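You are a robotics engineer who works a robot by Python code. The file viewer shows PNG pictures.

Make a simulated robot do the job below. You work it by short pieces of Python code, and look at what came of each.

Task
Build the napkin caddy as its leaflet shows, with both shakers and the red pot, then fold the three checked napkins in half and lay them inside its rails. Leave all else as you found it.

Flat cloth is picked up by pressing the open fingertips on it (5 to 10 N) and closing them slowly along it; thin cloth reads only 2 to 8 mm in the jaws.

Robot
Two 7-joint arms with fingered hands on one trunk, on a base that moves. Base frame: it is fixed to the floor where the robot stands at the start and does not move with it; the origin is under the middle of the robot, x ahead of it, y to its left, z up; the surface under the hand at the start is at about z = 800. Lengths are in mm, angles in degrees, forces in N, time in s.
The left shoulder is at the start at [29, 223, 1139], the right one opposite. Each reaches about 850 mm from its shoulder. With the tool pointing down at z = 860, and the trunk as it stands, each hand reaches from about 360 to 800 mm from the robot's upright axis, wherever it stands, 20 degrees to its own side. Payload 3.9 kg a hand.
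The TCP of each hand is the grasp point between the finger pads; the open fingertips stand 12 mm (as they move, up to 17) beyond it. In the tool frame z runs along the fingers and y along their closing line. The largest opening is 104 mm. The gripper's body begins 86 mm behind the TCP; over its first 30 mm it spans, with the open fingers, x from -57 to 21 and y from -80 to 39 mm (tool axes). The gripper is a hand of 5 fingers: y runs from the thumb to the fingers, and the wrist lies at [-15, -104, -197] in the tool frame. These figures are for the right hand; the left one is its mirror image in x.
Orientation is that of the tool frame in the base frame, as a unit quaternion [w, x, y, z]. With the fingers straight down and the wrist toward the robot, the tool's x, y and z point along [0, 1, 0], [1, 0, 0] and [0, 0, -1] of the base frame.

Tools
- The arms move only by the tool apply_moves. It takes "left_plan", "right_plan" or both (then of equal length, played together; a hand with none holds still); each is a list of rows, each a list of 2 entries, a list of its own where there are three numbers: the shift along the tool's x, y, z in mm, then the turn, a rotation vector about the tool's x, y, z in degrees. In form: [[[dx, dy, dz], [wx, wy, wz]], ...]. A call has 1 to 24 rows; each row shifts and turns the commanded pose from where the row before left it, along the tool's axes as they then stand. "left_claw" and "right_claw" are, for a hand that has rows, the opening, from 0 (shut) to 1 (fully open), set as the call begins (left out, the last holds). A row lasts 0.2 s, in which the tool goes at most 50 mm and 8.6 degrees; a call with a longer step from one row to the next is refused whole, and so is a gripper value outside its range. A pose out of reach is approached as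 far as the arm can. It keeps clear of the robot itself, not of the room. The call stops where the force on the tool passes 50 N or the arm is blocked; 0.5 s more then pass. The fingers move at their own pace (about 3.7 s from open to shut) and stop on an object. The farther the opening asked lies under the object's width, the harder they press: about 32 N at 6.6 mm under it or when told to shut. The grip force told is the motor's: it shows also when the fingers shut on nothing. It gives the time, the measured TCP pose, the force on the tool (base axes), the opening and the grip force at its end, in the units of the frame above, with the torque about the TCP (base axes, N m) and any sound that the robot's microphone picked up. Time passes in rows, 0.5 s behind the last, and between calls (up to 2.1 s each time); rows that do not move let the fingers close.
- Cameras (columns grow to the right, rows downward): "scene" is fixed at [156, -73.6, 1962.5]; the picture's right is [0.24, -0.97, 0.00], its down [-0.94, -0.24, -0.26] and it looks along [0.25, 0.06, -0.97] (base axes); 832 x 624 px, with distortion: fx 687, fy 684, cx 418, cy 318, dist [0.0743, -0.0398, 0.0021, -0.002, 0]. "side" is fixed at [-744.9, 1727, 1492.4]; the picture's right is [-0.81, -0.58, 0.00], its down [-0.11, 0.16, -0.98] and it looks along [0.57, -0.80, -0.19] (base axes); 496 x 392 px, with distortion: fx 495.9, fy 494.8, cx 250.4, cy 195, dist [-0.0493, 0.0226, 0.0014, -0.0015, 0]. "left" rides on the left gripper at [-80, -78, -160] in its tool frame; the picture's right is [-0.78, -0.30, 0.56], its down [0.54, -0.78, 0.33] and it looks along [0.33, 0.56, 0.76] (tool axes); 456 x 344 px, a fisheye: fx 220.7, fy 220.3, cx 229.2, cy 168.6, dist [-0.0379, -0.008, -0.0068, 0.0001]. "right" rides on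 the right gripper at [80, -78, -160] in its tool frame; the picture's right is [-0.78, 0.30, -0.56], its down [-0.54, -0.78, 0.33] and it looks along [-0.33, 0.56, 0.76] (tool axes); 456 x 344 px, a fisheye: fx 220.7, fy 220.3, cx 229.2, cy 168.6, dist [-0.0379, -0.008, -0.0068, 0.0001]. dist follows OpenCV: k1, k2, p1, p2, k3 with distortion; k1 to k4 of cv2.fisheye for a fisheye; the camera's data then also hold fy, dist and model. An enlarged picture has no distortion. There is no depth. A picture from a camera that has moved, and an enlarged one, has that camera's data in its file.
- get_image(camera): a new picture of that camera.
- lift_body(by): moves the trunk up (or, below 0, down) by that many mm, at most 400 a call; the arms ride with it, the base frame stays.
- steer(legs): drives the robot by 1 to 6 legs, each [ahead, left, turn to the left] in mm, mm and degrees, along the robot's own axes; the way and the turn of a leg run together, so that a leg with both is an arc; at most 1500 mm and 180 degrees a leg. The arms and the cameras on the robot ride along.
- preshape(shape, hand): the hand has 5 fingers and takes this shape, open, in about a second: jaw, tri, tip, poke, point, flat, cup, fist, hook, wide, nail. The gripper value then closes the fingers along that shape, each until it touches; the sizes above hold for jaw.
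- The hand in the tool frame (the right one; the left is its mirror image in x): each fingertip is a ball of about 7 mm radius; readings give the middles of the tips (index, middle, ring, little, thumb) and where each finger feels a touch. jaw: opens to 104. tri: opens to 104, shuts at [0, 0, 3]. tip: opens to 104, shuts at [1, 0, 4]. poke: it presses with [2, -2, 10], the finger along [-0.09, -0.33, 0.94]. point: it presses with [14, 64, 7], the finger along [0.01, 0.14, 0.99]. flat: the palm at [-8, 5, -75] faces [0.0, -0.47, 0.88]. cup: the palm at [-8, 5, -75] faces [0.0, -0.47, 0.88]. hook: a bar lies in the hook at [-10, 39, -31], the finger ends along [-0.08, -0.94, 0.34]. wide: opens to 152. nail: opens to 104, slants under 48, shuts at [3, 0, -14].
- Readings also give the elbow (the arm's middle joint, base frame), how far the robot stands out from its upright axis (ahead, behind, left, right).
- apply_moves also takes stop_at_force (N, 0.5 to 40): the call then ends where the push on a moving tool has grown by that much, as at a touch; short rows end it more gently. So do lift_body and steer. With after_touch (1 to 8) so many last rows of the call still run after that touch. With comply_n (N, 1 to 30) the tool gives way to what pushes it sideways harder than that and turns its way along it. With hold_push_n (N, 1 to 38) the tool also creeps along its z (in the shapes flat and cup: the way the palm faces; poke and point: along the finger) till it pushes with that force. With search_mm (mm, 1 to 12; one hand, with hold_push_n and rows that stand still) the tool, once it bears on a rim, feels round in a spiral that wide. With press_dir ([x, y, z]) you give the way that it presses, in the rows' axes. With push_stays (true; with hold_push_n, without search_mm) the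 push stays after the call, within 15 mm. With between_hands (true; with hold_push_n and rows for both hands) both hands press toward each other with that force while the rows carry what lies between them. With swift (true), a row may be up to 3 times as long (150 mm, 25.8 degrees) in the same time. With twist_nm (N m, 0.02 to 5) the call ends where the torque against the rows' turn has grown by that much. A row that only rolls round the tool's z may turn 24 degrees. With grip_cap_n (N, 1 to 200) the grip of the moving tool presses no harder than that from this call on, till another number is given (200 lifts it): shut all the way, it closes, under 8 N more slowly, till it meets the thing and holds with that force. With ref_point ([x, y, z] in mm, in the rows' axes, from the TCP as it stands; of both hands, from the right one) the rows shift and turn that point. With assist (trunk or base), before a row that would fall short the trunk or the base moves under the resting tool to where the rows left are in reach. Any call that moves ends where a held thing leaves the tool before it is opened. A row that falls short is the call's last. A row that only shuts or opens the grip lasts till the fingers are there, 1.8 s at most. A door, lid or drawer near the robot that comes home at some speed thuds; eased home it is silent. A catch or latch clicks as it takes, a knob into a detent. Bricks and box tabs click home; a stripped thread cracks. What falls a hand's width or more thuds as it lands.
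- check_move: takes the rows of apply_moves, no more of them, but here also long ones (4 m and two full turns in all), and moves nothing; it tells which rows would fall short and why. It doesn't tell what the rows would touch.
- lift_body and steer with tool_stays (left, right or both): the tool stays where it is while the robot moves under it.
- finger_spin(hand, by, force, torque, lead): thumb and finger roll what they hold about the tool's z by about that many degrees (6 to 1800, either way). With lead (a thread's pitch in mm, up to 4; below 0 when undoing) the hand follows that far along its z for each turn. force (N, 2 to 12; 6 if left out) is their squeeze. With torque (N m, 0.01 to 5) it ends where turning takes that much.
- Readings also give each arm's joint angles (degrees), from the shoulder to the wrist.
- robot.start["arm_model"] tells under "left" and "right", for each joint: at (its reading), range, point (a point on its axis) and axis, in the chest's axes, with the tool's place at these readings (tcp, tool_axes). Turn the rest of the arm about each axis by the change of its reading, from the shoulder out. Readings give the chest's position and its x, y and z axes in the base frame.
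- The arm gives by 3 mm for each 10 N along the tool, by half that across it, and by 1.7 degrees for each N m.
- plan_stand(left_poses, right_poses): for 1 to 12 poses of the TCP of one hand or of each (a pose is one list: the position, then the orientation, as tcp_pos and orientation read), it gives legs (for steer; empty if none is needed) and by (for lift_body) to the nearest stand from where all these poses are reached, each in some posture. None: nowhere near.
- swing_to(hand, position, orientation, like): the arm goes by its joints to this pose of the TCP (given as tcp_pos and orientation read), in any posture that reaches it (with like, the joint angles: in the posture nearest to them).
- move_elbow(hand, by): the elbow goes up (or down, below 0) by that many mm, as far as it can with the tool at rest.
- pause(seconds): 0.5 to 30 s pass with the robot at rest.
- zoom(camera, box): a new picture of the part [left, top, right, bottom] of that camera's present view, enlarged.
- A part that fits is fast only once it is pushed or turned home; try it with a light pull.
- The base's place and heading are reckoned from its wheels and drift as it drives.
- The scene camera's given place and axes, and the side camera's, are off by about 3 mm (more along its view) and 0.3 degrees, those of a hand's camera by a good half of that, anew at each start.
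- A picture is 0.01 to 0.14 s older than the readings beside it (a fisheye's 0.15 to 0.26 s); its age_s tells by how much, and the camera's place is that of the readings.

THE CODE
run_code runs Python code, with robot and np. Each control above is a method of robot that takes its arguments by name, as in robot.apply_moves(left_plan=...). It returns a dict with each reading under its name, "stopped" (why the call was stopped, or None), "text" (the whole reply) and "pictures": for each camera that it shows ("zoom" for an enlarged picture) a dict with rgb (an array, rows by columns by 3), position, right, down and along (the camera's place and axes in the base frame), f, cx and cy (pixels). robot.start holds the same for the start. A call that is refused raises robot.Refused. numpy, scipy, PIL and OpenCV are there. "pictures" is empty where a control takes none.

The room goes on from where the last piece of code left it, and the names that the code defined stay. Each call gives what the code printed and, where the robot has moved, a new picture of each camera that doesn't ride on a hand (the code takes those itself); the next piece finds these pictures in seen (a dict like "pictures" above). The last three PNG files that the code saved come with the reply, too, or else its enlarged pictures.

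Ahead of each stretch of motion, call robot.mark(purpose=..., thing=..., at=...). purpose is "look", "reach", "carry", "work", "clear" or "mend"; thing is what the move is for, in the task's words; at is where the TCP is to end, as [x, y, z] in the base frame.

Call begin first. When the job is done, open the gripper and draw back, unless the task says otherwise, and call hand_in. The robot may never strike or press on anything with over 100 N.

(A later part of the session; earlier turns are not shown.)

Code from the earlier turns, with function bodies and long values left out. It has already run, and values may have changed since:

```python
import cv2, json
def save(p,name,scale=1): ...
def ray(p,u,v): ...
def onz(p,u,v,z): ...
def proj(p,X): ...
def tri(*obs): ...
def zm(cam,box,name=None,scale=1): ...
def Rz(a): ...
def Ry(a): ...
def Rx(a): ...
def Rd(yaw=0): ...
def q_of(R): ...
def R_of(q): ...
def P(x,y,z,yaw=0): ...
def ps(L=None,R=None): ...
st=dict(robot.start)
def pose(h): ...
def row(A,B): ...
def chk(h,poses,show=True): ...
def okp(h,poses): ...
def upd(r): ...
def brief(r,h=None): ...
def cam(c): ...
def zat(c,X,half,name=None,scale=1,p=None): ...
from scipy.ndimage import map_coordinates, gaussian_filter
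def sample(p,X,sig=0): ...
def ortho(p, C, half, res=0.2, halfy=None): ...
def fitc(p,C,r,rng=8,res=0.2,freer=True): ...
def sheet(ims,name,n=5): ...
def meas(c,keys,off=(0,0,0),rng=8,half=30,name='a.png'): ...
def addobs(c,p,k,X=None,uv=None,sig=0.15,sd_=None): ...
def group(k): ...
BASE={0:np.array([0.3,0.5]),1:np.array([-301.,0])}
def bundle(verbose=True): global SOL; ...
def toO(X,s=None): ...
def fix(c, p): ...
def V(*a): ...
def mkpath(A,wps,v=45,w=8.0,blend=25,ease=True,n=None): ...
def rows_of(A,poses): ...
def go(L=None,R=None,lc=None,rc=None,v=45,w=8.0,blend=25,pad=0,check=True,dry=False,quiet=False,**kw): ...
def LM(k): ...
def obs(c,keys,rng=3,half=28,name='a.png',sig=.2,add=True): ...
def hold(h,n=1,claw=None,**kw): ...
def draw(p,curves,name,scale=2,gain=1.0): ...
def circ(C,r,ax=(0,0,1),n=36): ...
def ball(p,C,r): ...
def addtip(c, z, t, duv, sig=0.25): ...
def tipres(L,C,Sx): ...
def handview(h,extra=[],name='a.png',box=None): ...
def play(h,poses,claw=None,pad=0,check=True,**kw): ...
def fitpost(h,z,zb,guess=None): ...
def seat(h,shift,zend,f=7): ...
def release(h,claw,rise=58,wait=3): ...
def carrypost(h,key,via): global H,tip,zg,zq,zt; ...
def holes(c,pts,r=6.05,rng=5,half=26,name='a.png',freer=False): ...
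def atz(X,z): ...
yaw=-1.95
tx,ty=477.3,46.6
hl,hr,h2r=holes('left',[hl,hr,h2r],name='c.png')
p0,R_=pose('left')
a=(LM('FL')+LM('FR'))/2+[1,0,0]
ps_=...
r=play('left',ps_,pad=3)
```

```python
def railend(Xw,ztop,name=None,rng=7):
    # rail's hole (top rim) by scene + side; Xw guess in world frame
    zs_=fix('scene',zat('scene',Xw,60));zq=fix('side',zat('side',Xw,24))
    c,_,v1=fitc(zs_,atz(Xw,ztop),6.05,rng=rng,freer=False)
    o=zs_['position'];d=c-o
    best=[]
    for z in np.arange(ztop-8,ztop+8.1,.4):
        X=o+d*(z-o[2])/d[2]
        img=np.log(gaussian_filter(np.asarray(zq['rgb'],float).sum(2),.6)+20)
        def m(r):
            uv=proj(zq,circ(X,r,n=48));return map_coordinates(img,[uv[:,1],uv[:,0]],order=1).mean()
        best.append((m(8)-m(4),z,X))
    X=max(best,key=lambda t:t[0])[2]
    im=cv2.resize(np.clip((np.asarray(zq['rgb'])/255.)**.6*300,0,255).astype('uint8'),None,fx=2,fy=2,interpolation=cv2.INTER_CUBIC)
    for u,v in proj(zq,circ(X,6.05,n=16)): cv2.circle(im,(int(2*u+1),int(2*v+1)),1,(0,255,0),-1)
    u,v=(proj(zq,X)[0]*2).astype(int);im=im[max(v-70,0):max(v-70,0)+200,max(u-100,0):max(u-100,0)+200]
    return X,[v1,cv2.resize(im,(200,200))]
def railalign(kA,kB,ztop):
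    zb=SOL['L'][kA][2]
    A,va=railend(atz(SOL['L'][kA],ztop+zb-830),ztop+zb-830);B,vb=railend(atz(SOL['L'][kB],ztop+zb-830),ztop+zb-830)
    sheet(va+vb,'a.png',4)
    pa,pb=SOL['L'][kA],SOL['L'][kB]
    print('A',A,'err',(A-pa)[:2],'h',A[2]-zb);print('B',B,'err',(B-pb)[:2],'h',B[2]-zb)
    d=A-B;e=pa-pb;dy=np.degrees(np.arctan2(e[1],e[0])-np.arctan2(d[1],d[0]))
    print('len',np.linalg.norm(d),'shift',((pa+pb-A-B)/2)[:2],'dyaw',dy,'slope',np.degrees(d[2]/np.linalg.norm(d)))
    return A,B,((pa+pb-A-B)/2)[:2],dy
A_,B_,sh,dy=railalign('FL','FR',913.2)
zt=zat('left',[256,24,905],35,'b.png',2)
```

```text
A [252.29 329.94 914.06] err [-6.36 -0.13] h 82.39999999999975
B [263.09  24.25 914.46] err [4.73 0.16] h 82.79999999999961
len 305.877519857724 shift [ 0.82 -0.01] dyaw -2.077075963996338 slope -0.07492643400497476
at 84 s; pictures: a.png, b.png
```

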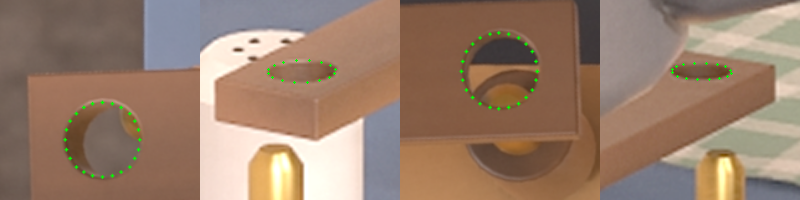

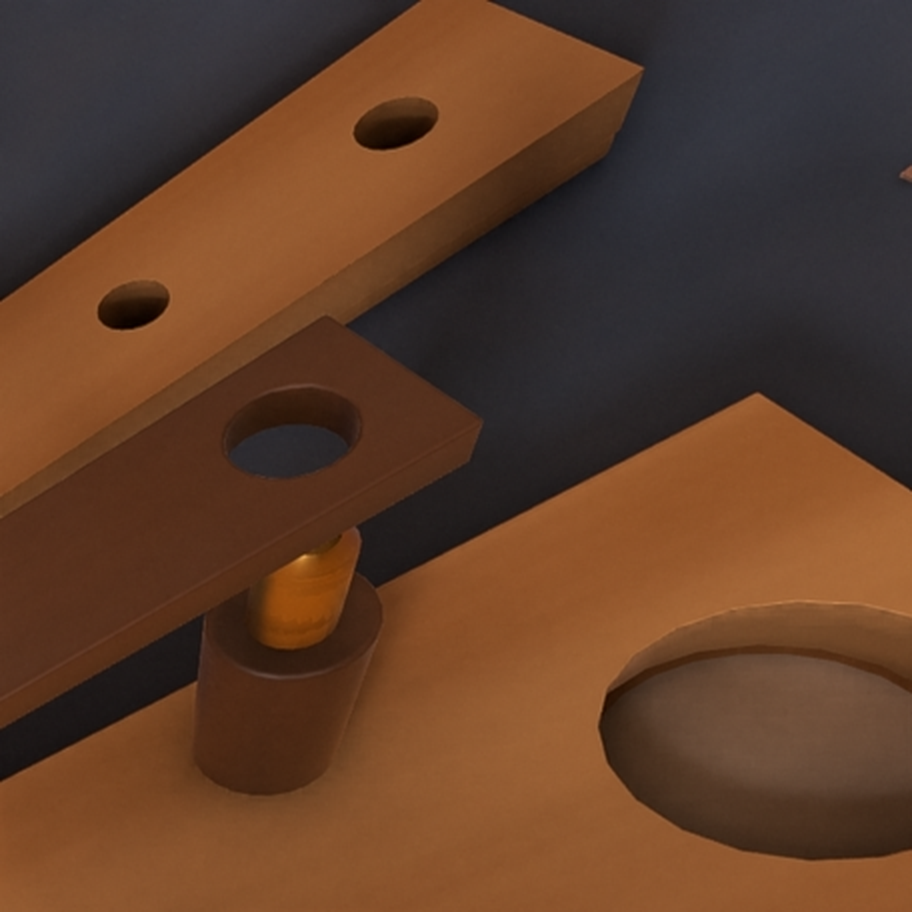

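```python
p0,R_=pose('left');R1=Rz(dy)@R_;t=p0+np.r_[sh,0]
r=play('left',[((p0+t)/2-[0,0,2],Rz(dy/2)@R_),(atz(t,908.5),R1)],pad=2)
A_,B_,sh,dy=railalign('FL','FR',907.7)
```

```text
left pos [257.8, 179.0, 907.7] F [0.2, -0.2, -0.3] T [0.03, 0.01, 0.03] open 16.2 grip 12.1 q [81.5, 54.4, -82.7, 129.4, 47.3, -82.2, 75.5] elbow [51.0, 480.0, 1097.0]
t 85.0 stopped None base [-177.2, 1.6, 0.2] chest [-187.1, 0.8, 1140.6]
  > left joints allow a turn about the tool's z of: [230.0, -100.0]
[[-8.7, 15.0, 4.4], [9.5, 15.8, 4.1], [25.1, -3.1, -64.5], [37.0, -5.3, -71.3], [-1.4, -17.0, 3.3]]
A [259.97 330.13 907.76] err [1.32 0.05] h 76.0999999999998
B [257.52  24.05 908.16] err [-0.84 -0.05] h 76.49999999999989
len 306.0920381071783 shift [-0.24 -0.  ] dyaw 0.4040000097832364 slope -0.07487392336945817
at 85 s; pictures: scene, side, a.png
```

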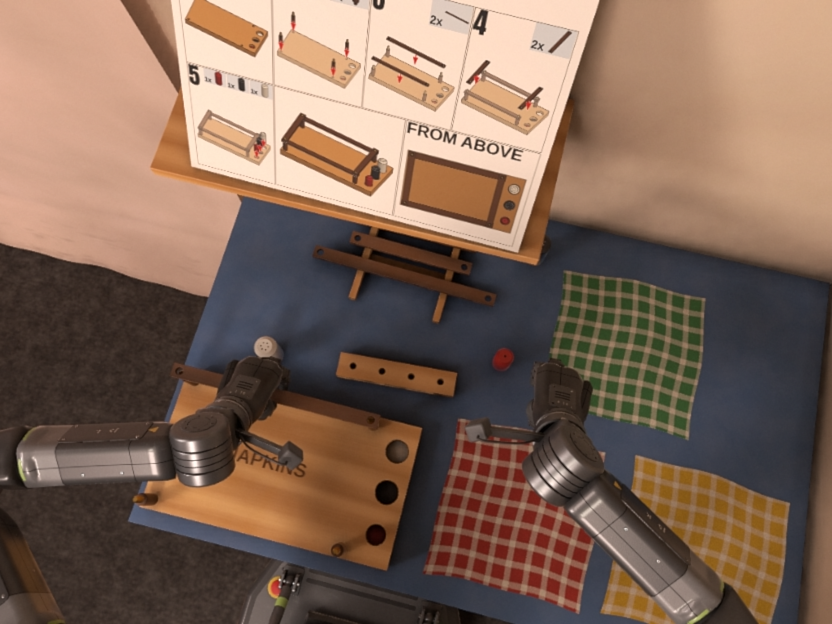

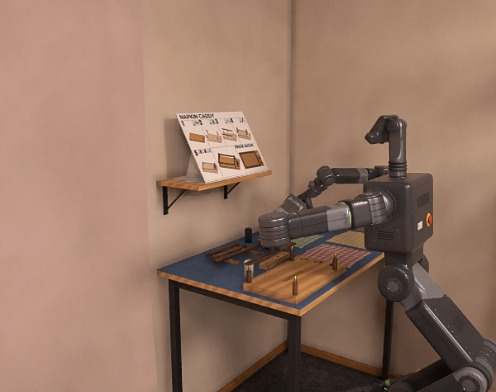

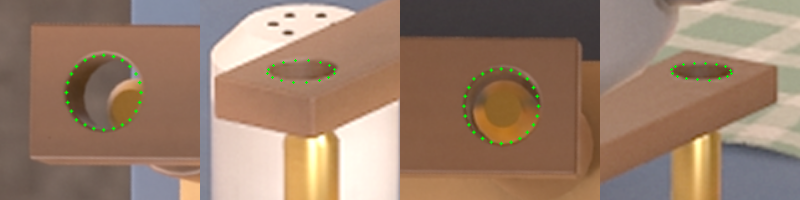

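```python
p0,R_=pose('left');R1=Rz(.3)@R_;t=p0+[-.2,0,0]
r=play('left',[(atz(t,z),R1) for z in(905.5,903,900.5,898,895,892,889,886.5,884.5,883)],stop_at_force=5,pad=1)
zq=zat('side',[256,180,880],50,'c.png',2)
A_,B_,sh,dy=railalign('FL','FR',883)
```

```text
left pos [257.6, 178.5, 883.6] F [0.1, 0.1, 0.2] T [0.01, 0.0, 0.02] open 16.8 grip 11.9 q [78.2, 54.0, -84.3, 129.0, 42.4, -80.8, 77.2] elbow [50.0, 479.0, 1084.0]
t 87.4 stopped None base [-177.2, 1.6, 0.2] chest [-187.1, 0.8, 1140.6]
  > left joints allow a turn about the tool's z of: [230.0, -100.0]
[[-8.7, 15.0, 4.4], [9.5, 15.8, 4.1], [25.1, -3.1, -64.5], [37.0, -5.3, -71.3], [-0.4, -17.2, 3.2]]
A [259.95 330.79 881.06] err [1.3  0.71] h 49.39999999999952
B [256.89  23.6  884.26] err [-1.48 -0.49] h 52.59999999999934
len 307.21629922862866 shift [ 0.09 -0.11] dyaw 0.5179313484186261 slope -0.5967993719806108
at 87 s; pictures: scene, side, c.png, a.png
```

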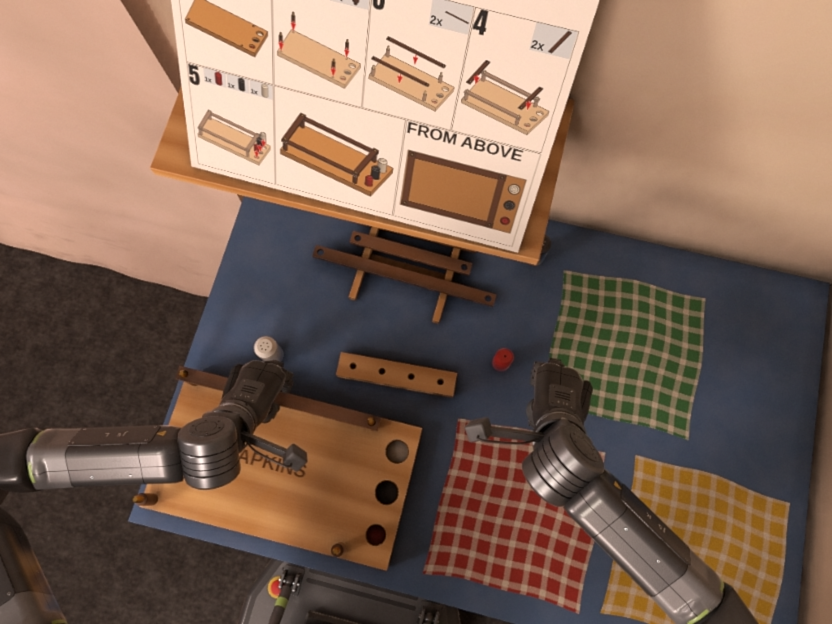

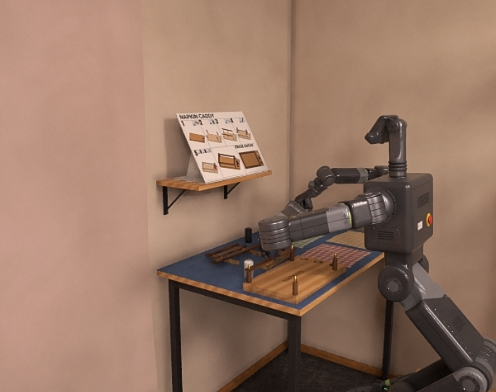

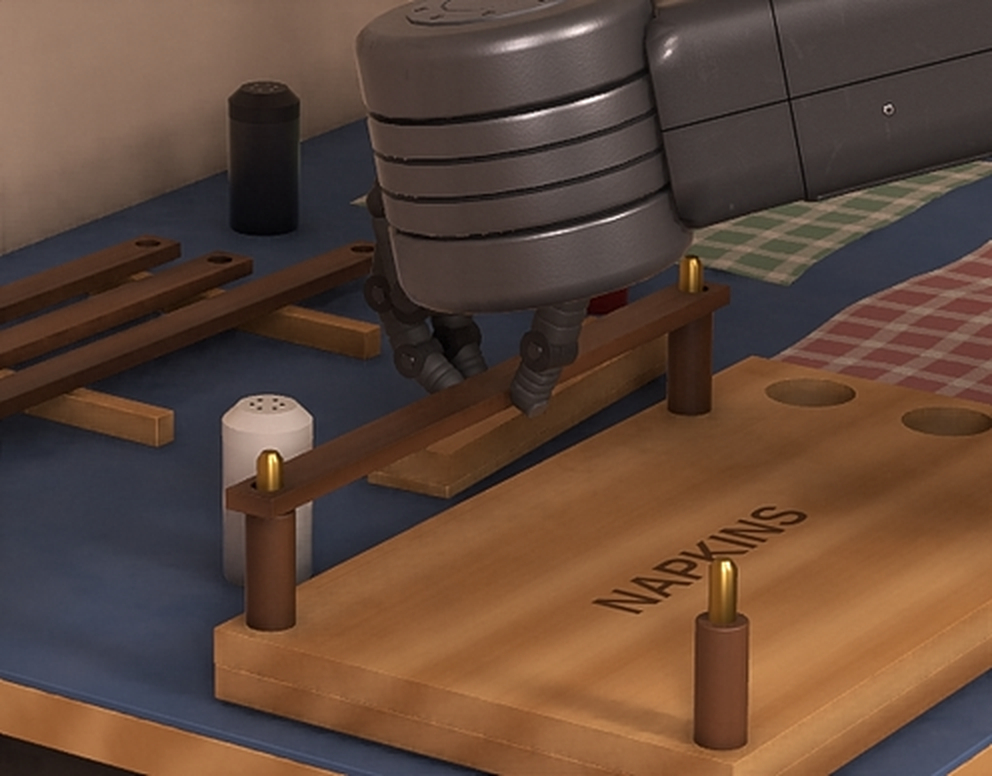

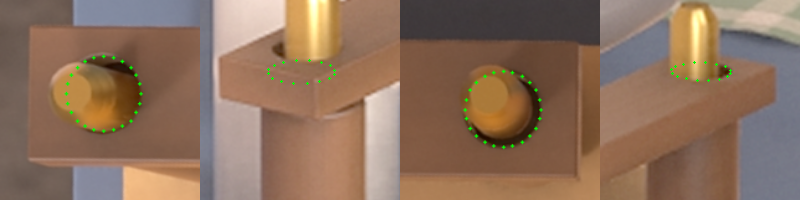

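```python
robot.mark(purpose='work',thing='long rail',at=[257.6,178.5,882])
p0,R_=pose('left')
r=play('left',[(p0-[0,0,dz],R_) for dz in(1.5,3,4)],stop_at_force=6)
print(r.get('left_touch'))
robot.mark(purpose='clear',thing='long rail',at=[257.6,178.5,915])
p0,R_=pose('left')
r=play('left',[(p0+[0,0,dz],R_) for dz in(1,1,1,10,28)],claw=0.27,pad=1)
zq=zat('side',[256,180,880],50,'c.png',2)
```

```text
left pos [258.2, 178.2, 882.8] F [-0.5, 0.8, 5.6] T [0.04, 0.02, 0.04] open 17.1 grip 12.2 q [77.9, 54.0, -84.3, 128.8, 42.0, -80.6, 77.2] elbow [50.0, 479.0, 1083.0]
t 88.3 stopped None base [-177.3, 1.6, 0.2] chest [-187.8, 0.7, 1140.7]
  > left joints allow a turn about the tool's z of: [230.0, -100.0]
[[-8.7, 15.0, 4.4], [9.5, 15.8, 4.1], [25.1, -3.1, -64.5], [37.0, -5.3, -71.3], [-0.4, -17.2, 3.2]]
[[-9.4, 9.6, 3.7], [8.9, 10.2, 4.1], None, None, [-0.4, -12.3, 3.0]]
left pos [257.7, 178.8, 907.1] F [0.0, -0.1, -0.1] T [0.02, -0.02, 0.02] open 27.5 grip 0.1 q [80.4, 54.2, -81.7, 129.5, 46.8, -83.0, 75.8] elbow [51.0, 479.0, 1093.0]
t 91.7 stopped None base [-177.2, 1.6, 0.2] chest [-187.0, 0.8, 1140.6]
  > left joints allow a turn about the tool's z of: [230.0, -100.0]
[[-9.5, 20.7, 5.2], [10.1, 20.9, 4.2], [25.3, -6.2, -56.4], [36.6, -7.8, -61.6], [-0.2, -22.2, 2.5]]
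at 92 s; pictures: scene, side, c.png
```

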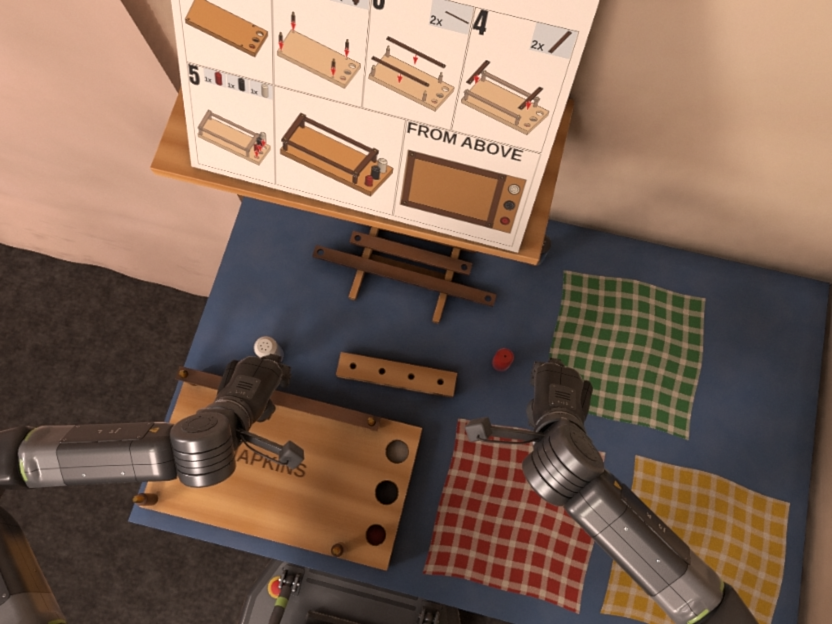

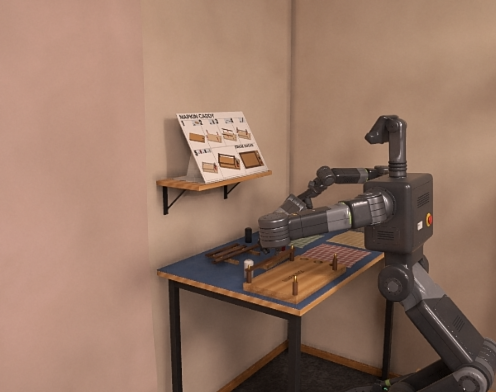

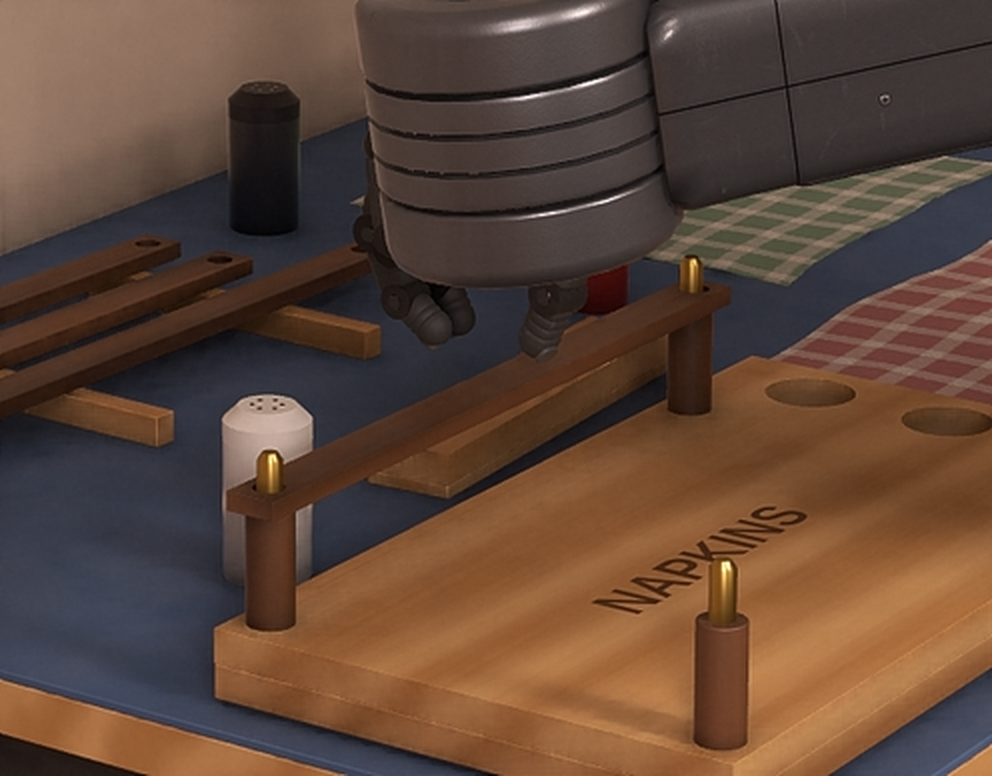

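```python
robot.mark(purpose='reach',thing='long rail',at=[522,45,823])
r=go(L=[(V(300,155,915),Rd(-.5)),(V(490,58,890),Rd(-1.9)),(V(522,45,865),Rd(-1.95))],v=42,pad=3)
hl,hr,s1r,s2r=holes('left',[atz(LM(k),822.2)+[.8,1,0] for k in('L2l','L2r','S1r','S2r')])
print('len',np.linalg.norm(hl-hr),'mid',(hl+hr)/2,'yaw',-np.degrees(np.arctan2(*(hl-hr)[:2])),st['left_fingertips'])
zq=zat('side',[450,46,1080],50,'c.png',2)
```

```text
left pos [521.9, 45.2, 866.3] F [0.2, -0.2, 0.0] T [0.04, 0.0, 0.03] open 27.5 grip 0.0 q [83.3, 7.0, -82.1, 48.5, 51.5, -59.9, 46.7] elbow [173.0, 246.0, 1080.1]
t 94.7 stopped None base [-177.3, 1.6, 0.2] chest [-185.8, -0.4, 1140.2]
  > left joints allow a turn about the tool's z of: [50.0, -40.0]
[527.96 199.07 822.2 ] d [0.36 1.68]
[ 517.73 -108.35  822.2 ] d [ 0.23 -0.44]
[563.72 -54.49 822.2 ] d [ 0.64 -0.24]
[607.89 -55.89 822.2 ] d [ 1.04 -0.57]
len 307.59082742688753 mid [522.85  45.36 822.2 ] yaw -1.9055118915756142 [[-9.5, 20.7, 5.2], [10.1, 20.9, 4.2], [25.3, -6.2, -56.4], [36.6, -7.8, -61.6], [-0.2, -22.2, 2.5]]
at 95 s; pictures: scene, side, a.png, c.png
```

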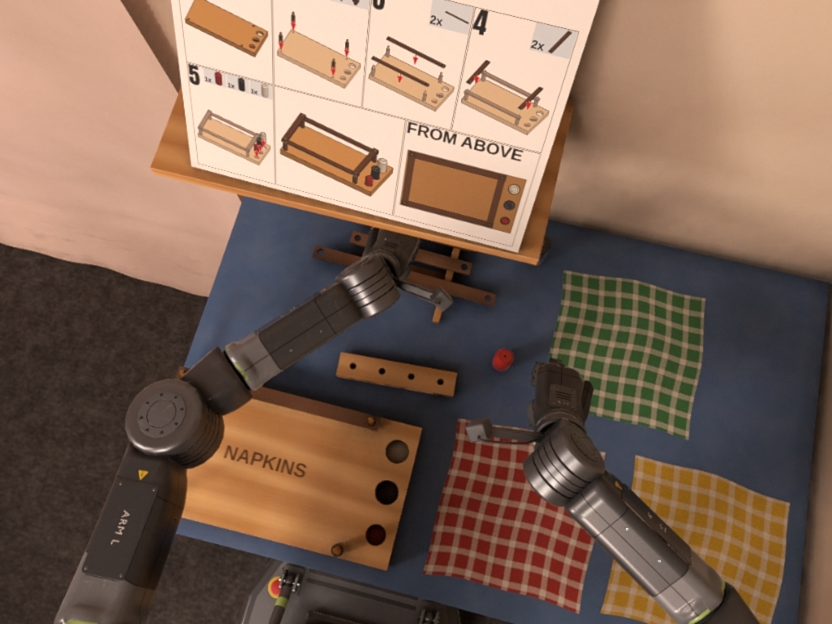

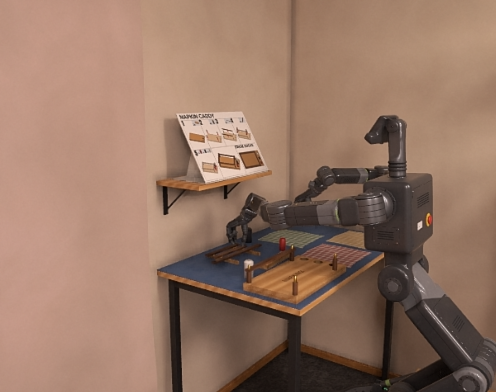

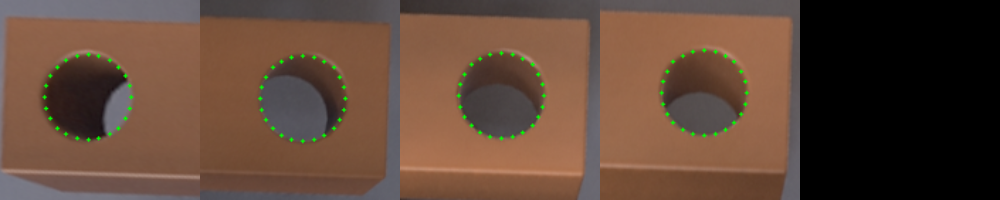

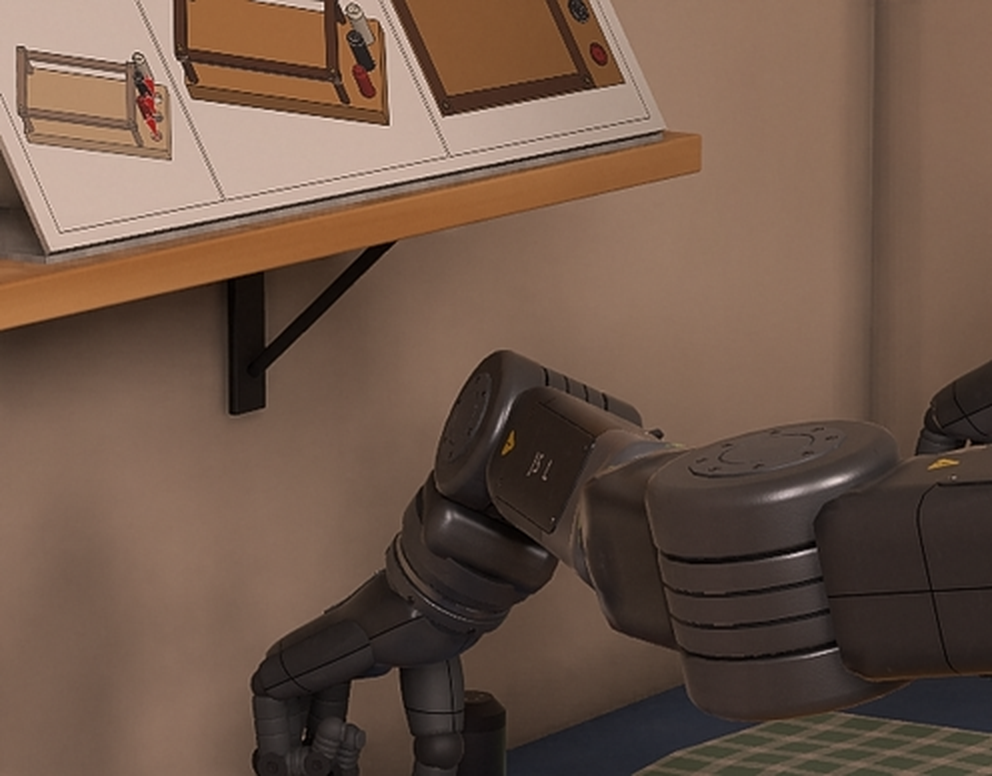

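```python
yaw=-1.9;tx,ty=521.1,45.0
r=play('left',[(V(tx,ty,z),Rd(yaw)) for z in(857,847,839,833,828,825,823.6)],stop_at_force=5,pad=1)
if r['stopped'] is None and r['left_tcp_pos'][2]<825:
    r=hold('left',5,0.0,grip_cap_n=12);print(r.get('left_touch'))
zt=handview('left',box=[170,160,300,290])
zq=zat('side',[520,46,830],32,'b.png',2)
```

```text
left pos [521.3, 44.8, 824.2] F [-0.1, -0.1, 0.6] T [0.03, -0.03, 0.03] open 27.8 grip 0.1 q [79.5, 5.3, -82.3, 44.4, 50.0, -55.6, 45.5] elbow [169.0, 237.0, 1059.0]
t 97.0 stopped None base [-177.2, 1.6, 0.2] chest [-185.9, -0.5, 1140.2]
  > left joints allow a turn about the tool's z of: [40.0, -30.0]
[[-9.5, 20.7, 5.2], [10.1, 20.9, 4.2], [25.3, -6.2, -56.4], [36.6, -7.8, -61.6], [-0.2, -22.2, 2.5]]
left pos [521.3, 44.9, 823.7] F [0.2, 0.0, 0.0] T [0.0, 0.01, 0.01] open 18.0 grip 12.2 q [79.5, 5.3, -82.3, 44.4, 50.0, -55.6, 45.5] elbow [169.0, 237.0, 1059.0]
t 99.0 stopped None base [-177.3, 1.6, 0.2] chest [-185.7, -0.5, 1140.2]
  > left joints allow a turn about the tool's z of: [40.0, -30.0]
[[-8.2, 14.0, 4.3], [9.1, 15.6, 4.0], [25.1, -5.8, -65.6], [37.0, -5.9, -70.3], [0.1, -17.1, 1.5]]
[[-8.5, 9.8, 4.4], [9.5, 10.0, 4.9], None, None, [0.3, -11.2, 2.5]]
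at 99 s; pictures: scene, side, a.png, b.png
```

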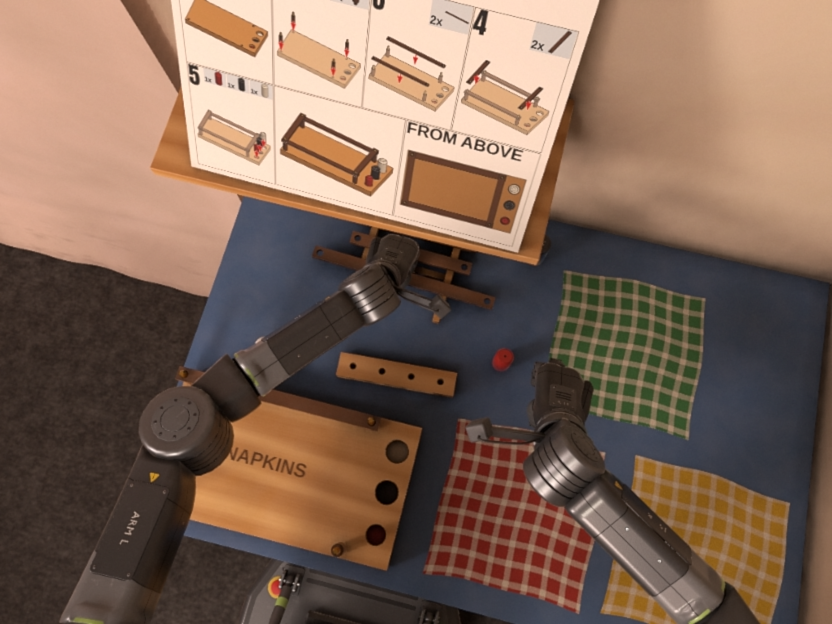

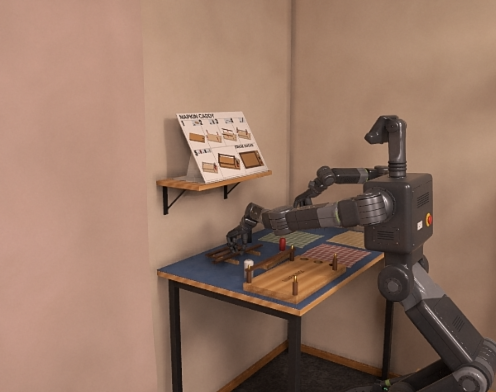

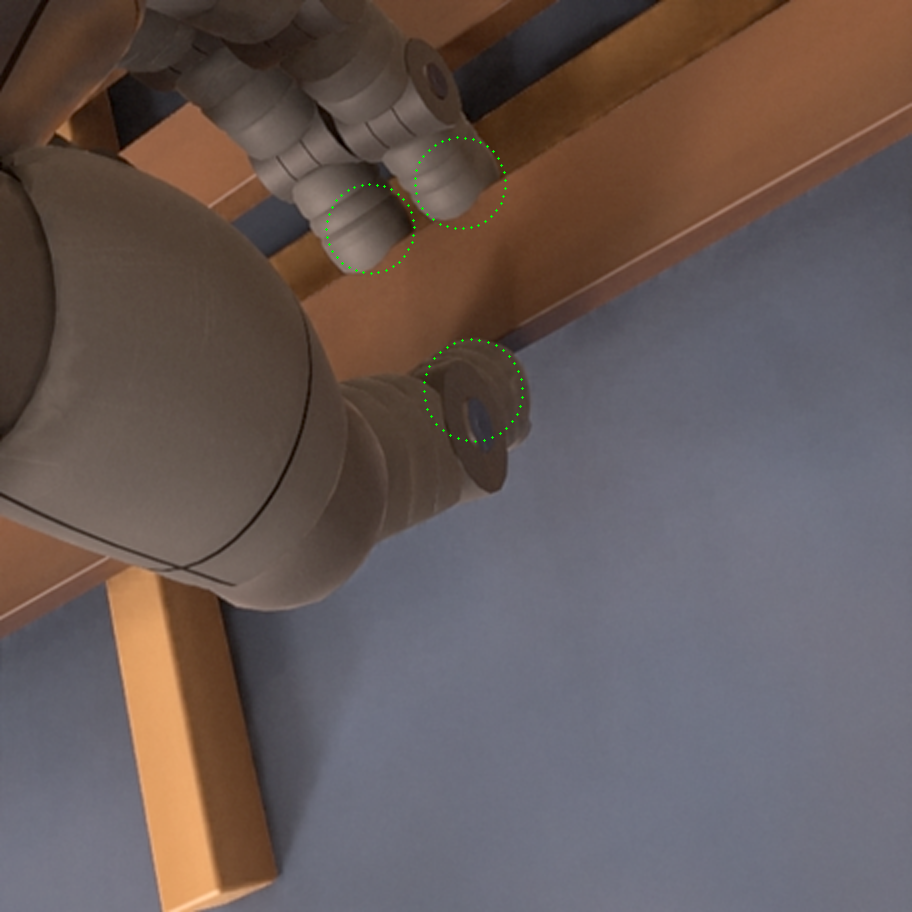

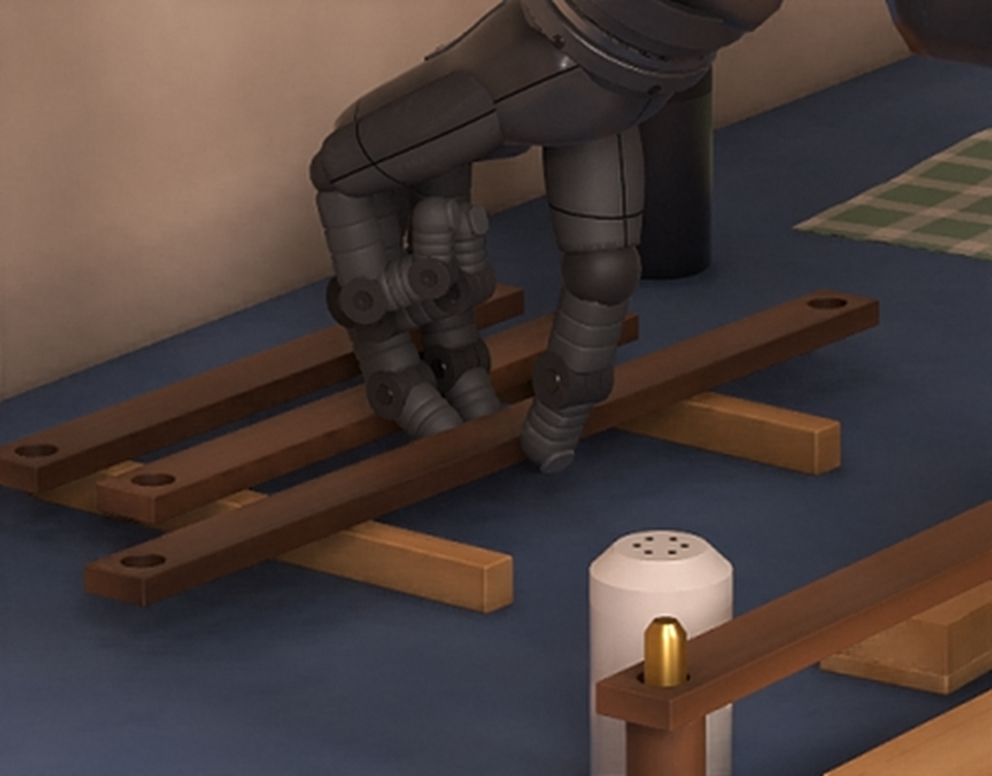

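```python
p0,R_=pose('left')
robot.mark(purpose='carry',thing='long rail',at=[60,178,884])
ps_=[(p0+[0,0,dz],R_) for dz in(4,12,24)]
ps_+=mkpath(ps_[-1],[(p0+[-40,8,70],R_),(V(400,100,930),Rd(0)),(V(222,177,930),Rd(0.2))],v=38,ease=True)
r=play('left',ps_)
r=upd(robot.steer(legs=[[-158,0,0]]));brief(r)
stand=3;BASE[3]=np.array(r['robot x, y, heading'][:2]);SOL['S'][3]=SOL['S'][2].copy()
```

```text
left pos [221.8, 176.3, 930.0] F [0.0, -0.2, -0.4] T [0.03, -0.01, 0.03] open 18.0 grip 12.2 q [82.4, 55.8, -79.4, 137.1, 50.0, -88.4, 79.2] elbow [46.0, 485.0, 1101.0]
t 103.0 stopped None base [-177.3, 1.6, 0.2] chest [-187.0, 0.8, 1139.9]
  > left joints allow a turn about the tool's z of: [240.0, -90.0]
[[-8.2, 14.0, 4.3], [9.1, 15.6, 4.0], [24.4, -5.3, -65.4], [37.0, -5.9, -70.3], [0.1, -17.1, 1.5]]
left pos [61.0, 175.9, 930.1] F [0.1, -0.2, -0.5] T [0.03, -0.01, 0.04] open 18.0 grip 12.1 q [82.4, 55.9, -79.4, 137.2, 50.0, -88.4, 79.2] elbow [-115.0, 485.0, 1101.0]
right pos [181.7, -208.6, 959.3] F [-0.5, 0.2, 0.2] T [-0.03, -0.05, -0.02] open 35.7 grip 0.1 q [94.2, 53.8, -86.7, 112.5, 59.2, -74.4, 62.7] elbow [-96.0, -474.0, 1140.0]
t 105.1 stopped None base [-340.4, -4.7, 0.2] chest [-347.3, 0.1, 1139.9]
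at 105 s; pictures: scene, side
```

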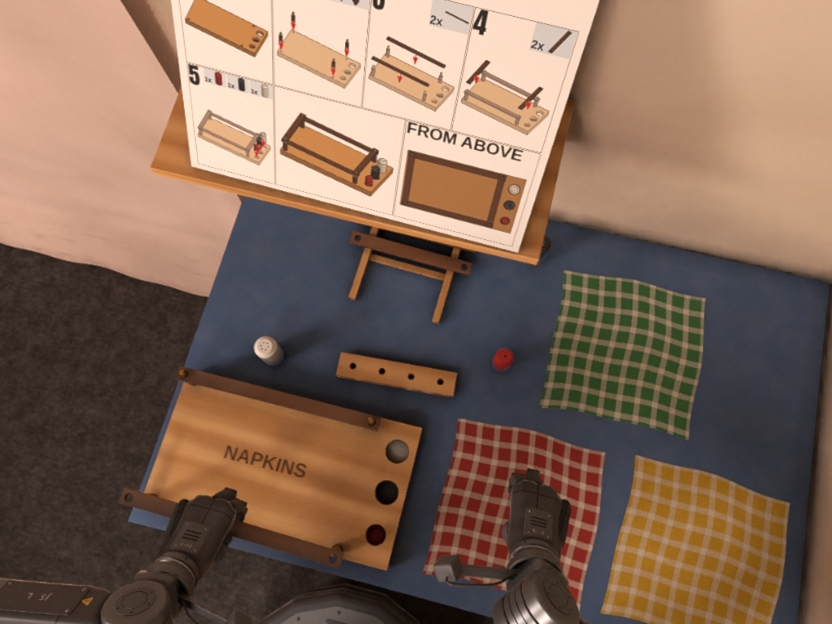

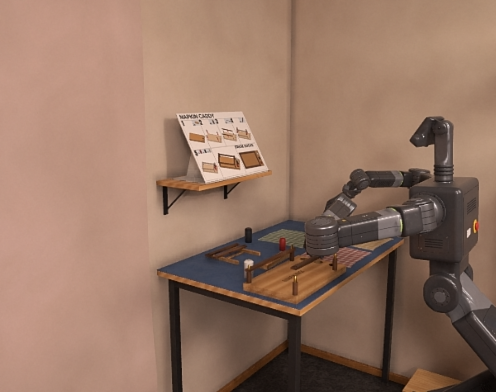

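```python
def railend(Xw,ztop,name=None,rng=7):
    zs_=fix('scene',zat('scene',Xw,60));zq=fix('side',zat('side',Xw,24))
    c,_,v1=fitc(zs_,atz(Xw,ztop),6.05,rng=rng,freer=False)
    o=zs_['position'];d=c-o;best=[]
    img=np.log(gaussian_filter(np.asarray(zq['rgb'],float).sum(2),.6)+20)
    for z in np.arange(ztop-8,ztop+8.1,.4):
        X=o+d*(z-o[2])/d[2]
        def m(r):
            uv=proj(zq,circ(X,r,n=48));return map_coordinates(img,[uv[:,1],uv[:,0]],order=1).mean()
        best.append((m(8)-m(4),z,X))
    X=max(best,key=lambda t:t[0])[2]
    im=cv2.resize(np.clip((np.asarray(zq['rgb'])/255.)**.6*300,0,255).astype('uint8'),None,fx=2,fy=2,interpolation=cv2.INTER_CUBIC)
    for u,v in proj(zq,circ(X,6.05,n=16)): cv2.circle(im,(int(2*u+1),int(2*v+1)),1,(0,255,0),-1)
    u,v=(proj(zq,X)[0]*2).astype(int);im=im[max(v-70,0):max(v-70,0)+200,max(u-100,0):max(u-100,0)+200]
    return X,[v1,cv2.resize(im,(200,200))]
def railalign(kA,kB,ztop,rng=7):
    zb=SOL['L'][kA][2]
    A,va=railend(atz(SOL['L'][kA],ztop+zb-830),ztop+zb-830,rng=rng);B,vb=railend(atz(SOL['L'][kB],ztop+zb-830),ztop+zb-830,rng=rng)
    sheet(va+vb,'a.png',4)
    pa,pb=SOL['L'][kA],SOL['L'][kB]
    print('A',A,'err',(A-pa)[:2],'h',A[2]-zb);print('B',B,'err',(B-pb)[:2],'h',B[2]-zb)
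    d=A-B;e=pa-pb;dy=(np.degrees(np.arctan2(e[1],e[0])-np.arctan2(d[1],d[0]))+180)%360-180
    print('len',np.linalg.norm(d),'shift',((pa+pb-A-B)/2)[:2],'dyaw',dy,'slope',np.degrees(d[2]/np.linalg.norm(d)))
    return A,B,((pa+pb-A-B)/2)[:2],dy
A_,B_,sh,dy=railalign('NL','NR',928.5,rng=11)
zq=zat('side',[60,180,890],50,'c.png',2)
```

```text
A [ 66.65 327.98 930.56] err [ 4.08 -2.18] h 98.89999999999952
B [ 56.51  20.95 938.16] err [-5.98 -3.27] h 106.49999999999898
len 307.2919864093756 shift [0.95 2.73] dyaw 1.8764717680717524 slope -1.4170493978300134
at 105 s; pictures: a.png, c.png
```

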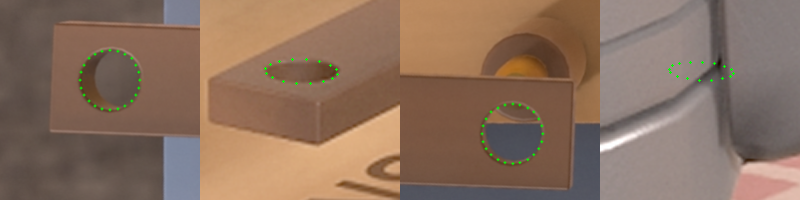

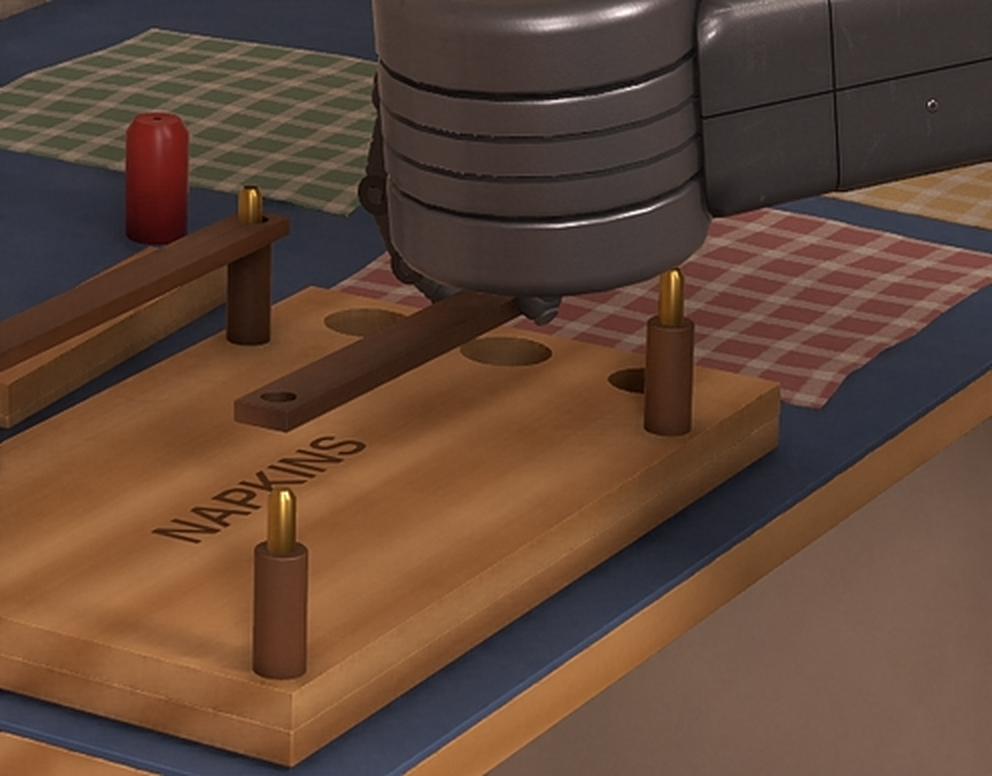

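```python
p0,R_=pose('left');dy=1.95;R1=Rz(dy)@R_;t=p0+[1.3,2.35,0]
r=play('left',[((p0+t)/2-[0,0,7],Rz(dy/2)@R_),(atz(t,914),R1),(atz(t,909.5),R1)],pad=3)
A_,B_,sh,dy=railalign('NL','NR',908,rng=5)
zt=zat('left',[60,24,905],35,'b.png',2)
```

```text
left pos [62.5, 178.5, 910.0] F [0.1, -0.1, -0.3] T [0.01, 0.01, 0.02] open 17.1 grip 12.0 q [79.6, 55.7, -81.0, 136.6, 46.1, -87.9, 81.1] elbow [-116.0, 484.0, 1091.0]
t 106.4 stopped None base [-340.2, -4.7, 0.2] chest [-347.4, 0.1, 1139.9]
  > left joints allow a turn about the tool's z of: [240.0, -90.0]
[[-8.2, 14.0, 4.3], [8.5, 13.8, 3.8], [24.8, -4.2, -65.7], [37.0, -5.9, -70.3], [1.5, -17.6, 2.7]]
A [ 62.43 330.25 910.86] err [-0.14  0.09] h 79.19999999999925
B [ 63.84  24.14 911.66] err [ 1.35 -0.07] h 79.99999999999943
len 306.1107927791747 shift [-0.61 -0.01] dyaw -0.2779240395068996 slope -0.14973867204852973
at 106 s; pictures: scene, side, a.png, b.png
```

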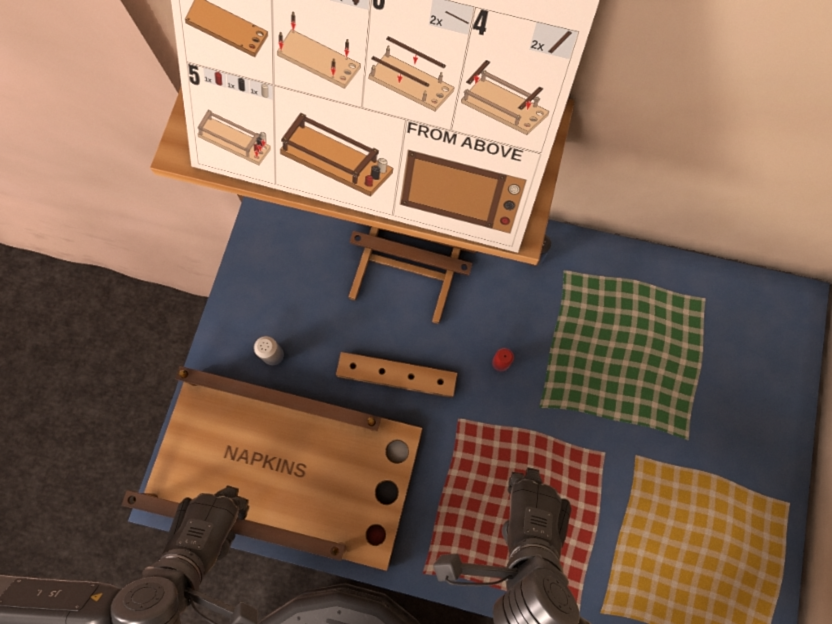

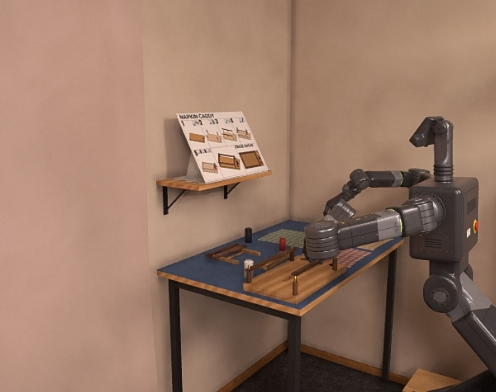

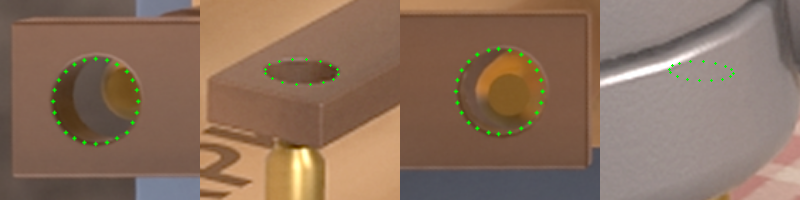

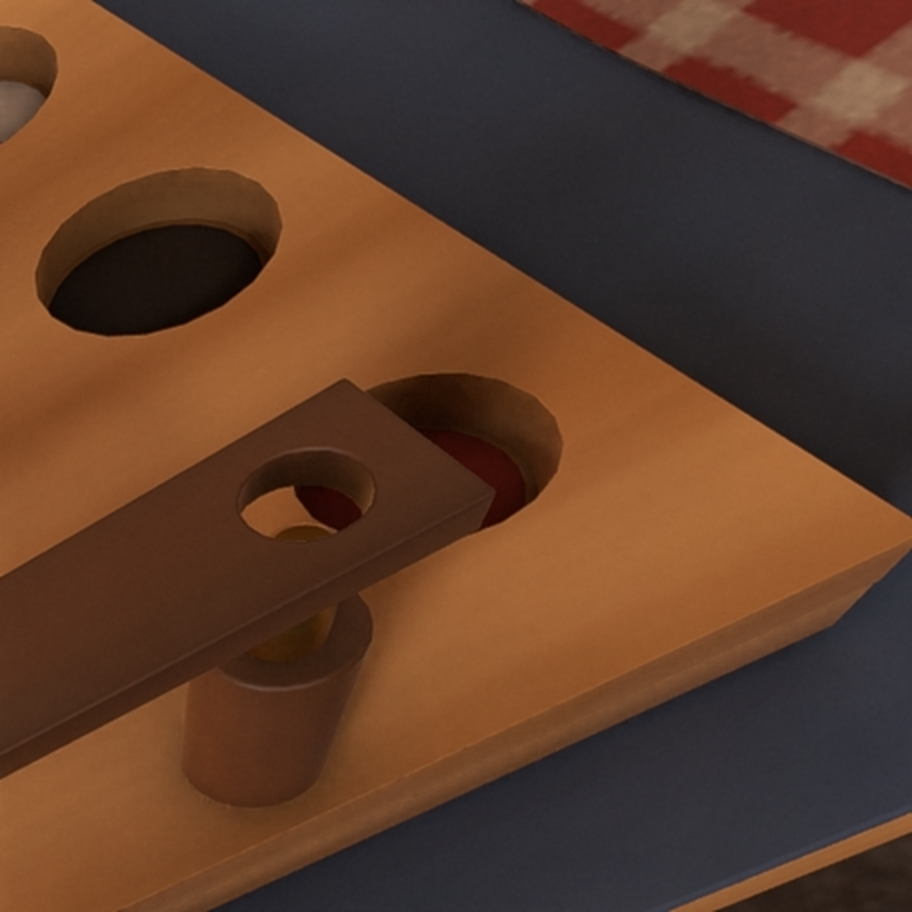

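```python
p0,R_=pose('left');R1=Rz(-.25)@R_;t=p0+[-.6,0,0]
r=play('left',[(atz(t,z),R1) for z in(907,904,901,898,895,892,889,886,883.5,881.5,880)],stop_at_force=6)
zq=zat('side',[60,180,880],50,'c.png',2)
zA=zat('scene',[60,331,885],60,'a.png');zt=zat('left',[60,24,885],35,'b.png',2)
```

```text
left pos [61.8, 177.7, 884.1] F [0.3, 0.2, 1.1] T [0.0, -0.01, -0.01] open 16.5 grip 11.8 q [75.9, 55.5, -82.9, 135.9, 41.0, -85.9, 81.9] elbow [-119.0, 483.0, 1078.0]
t 109.4 stopped stopped in row 11 (left hand): the force on the tool changed by as much as was asked; the commanded pose now lies on the row's line, as far along as the tool got base [-340.2, -4.7, 0.2] chest [-347.6, 0.0, 1139.9]
  > left joints allow a turn about the tool's z of: [240.0, -90.0]
  > stopped in row 11 (left hand): the force on the tool changed by as much as was asked; the commanded pose now lies on the row's line, as far along as the tool got
[[-8.2, 14.0, 4.3], [8.8, 14.2, 3.1], [24.8, -4.2, -65.7], [37.0, -5.9, -70.3], [0.1, -18.1, 3.7]]
at 109 s; pictures: scene, side, c.png, a.png, b.png
```

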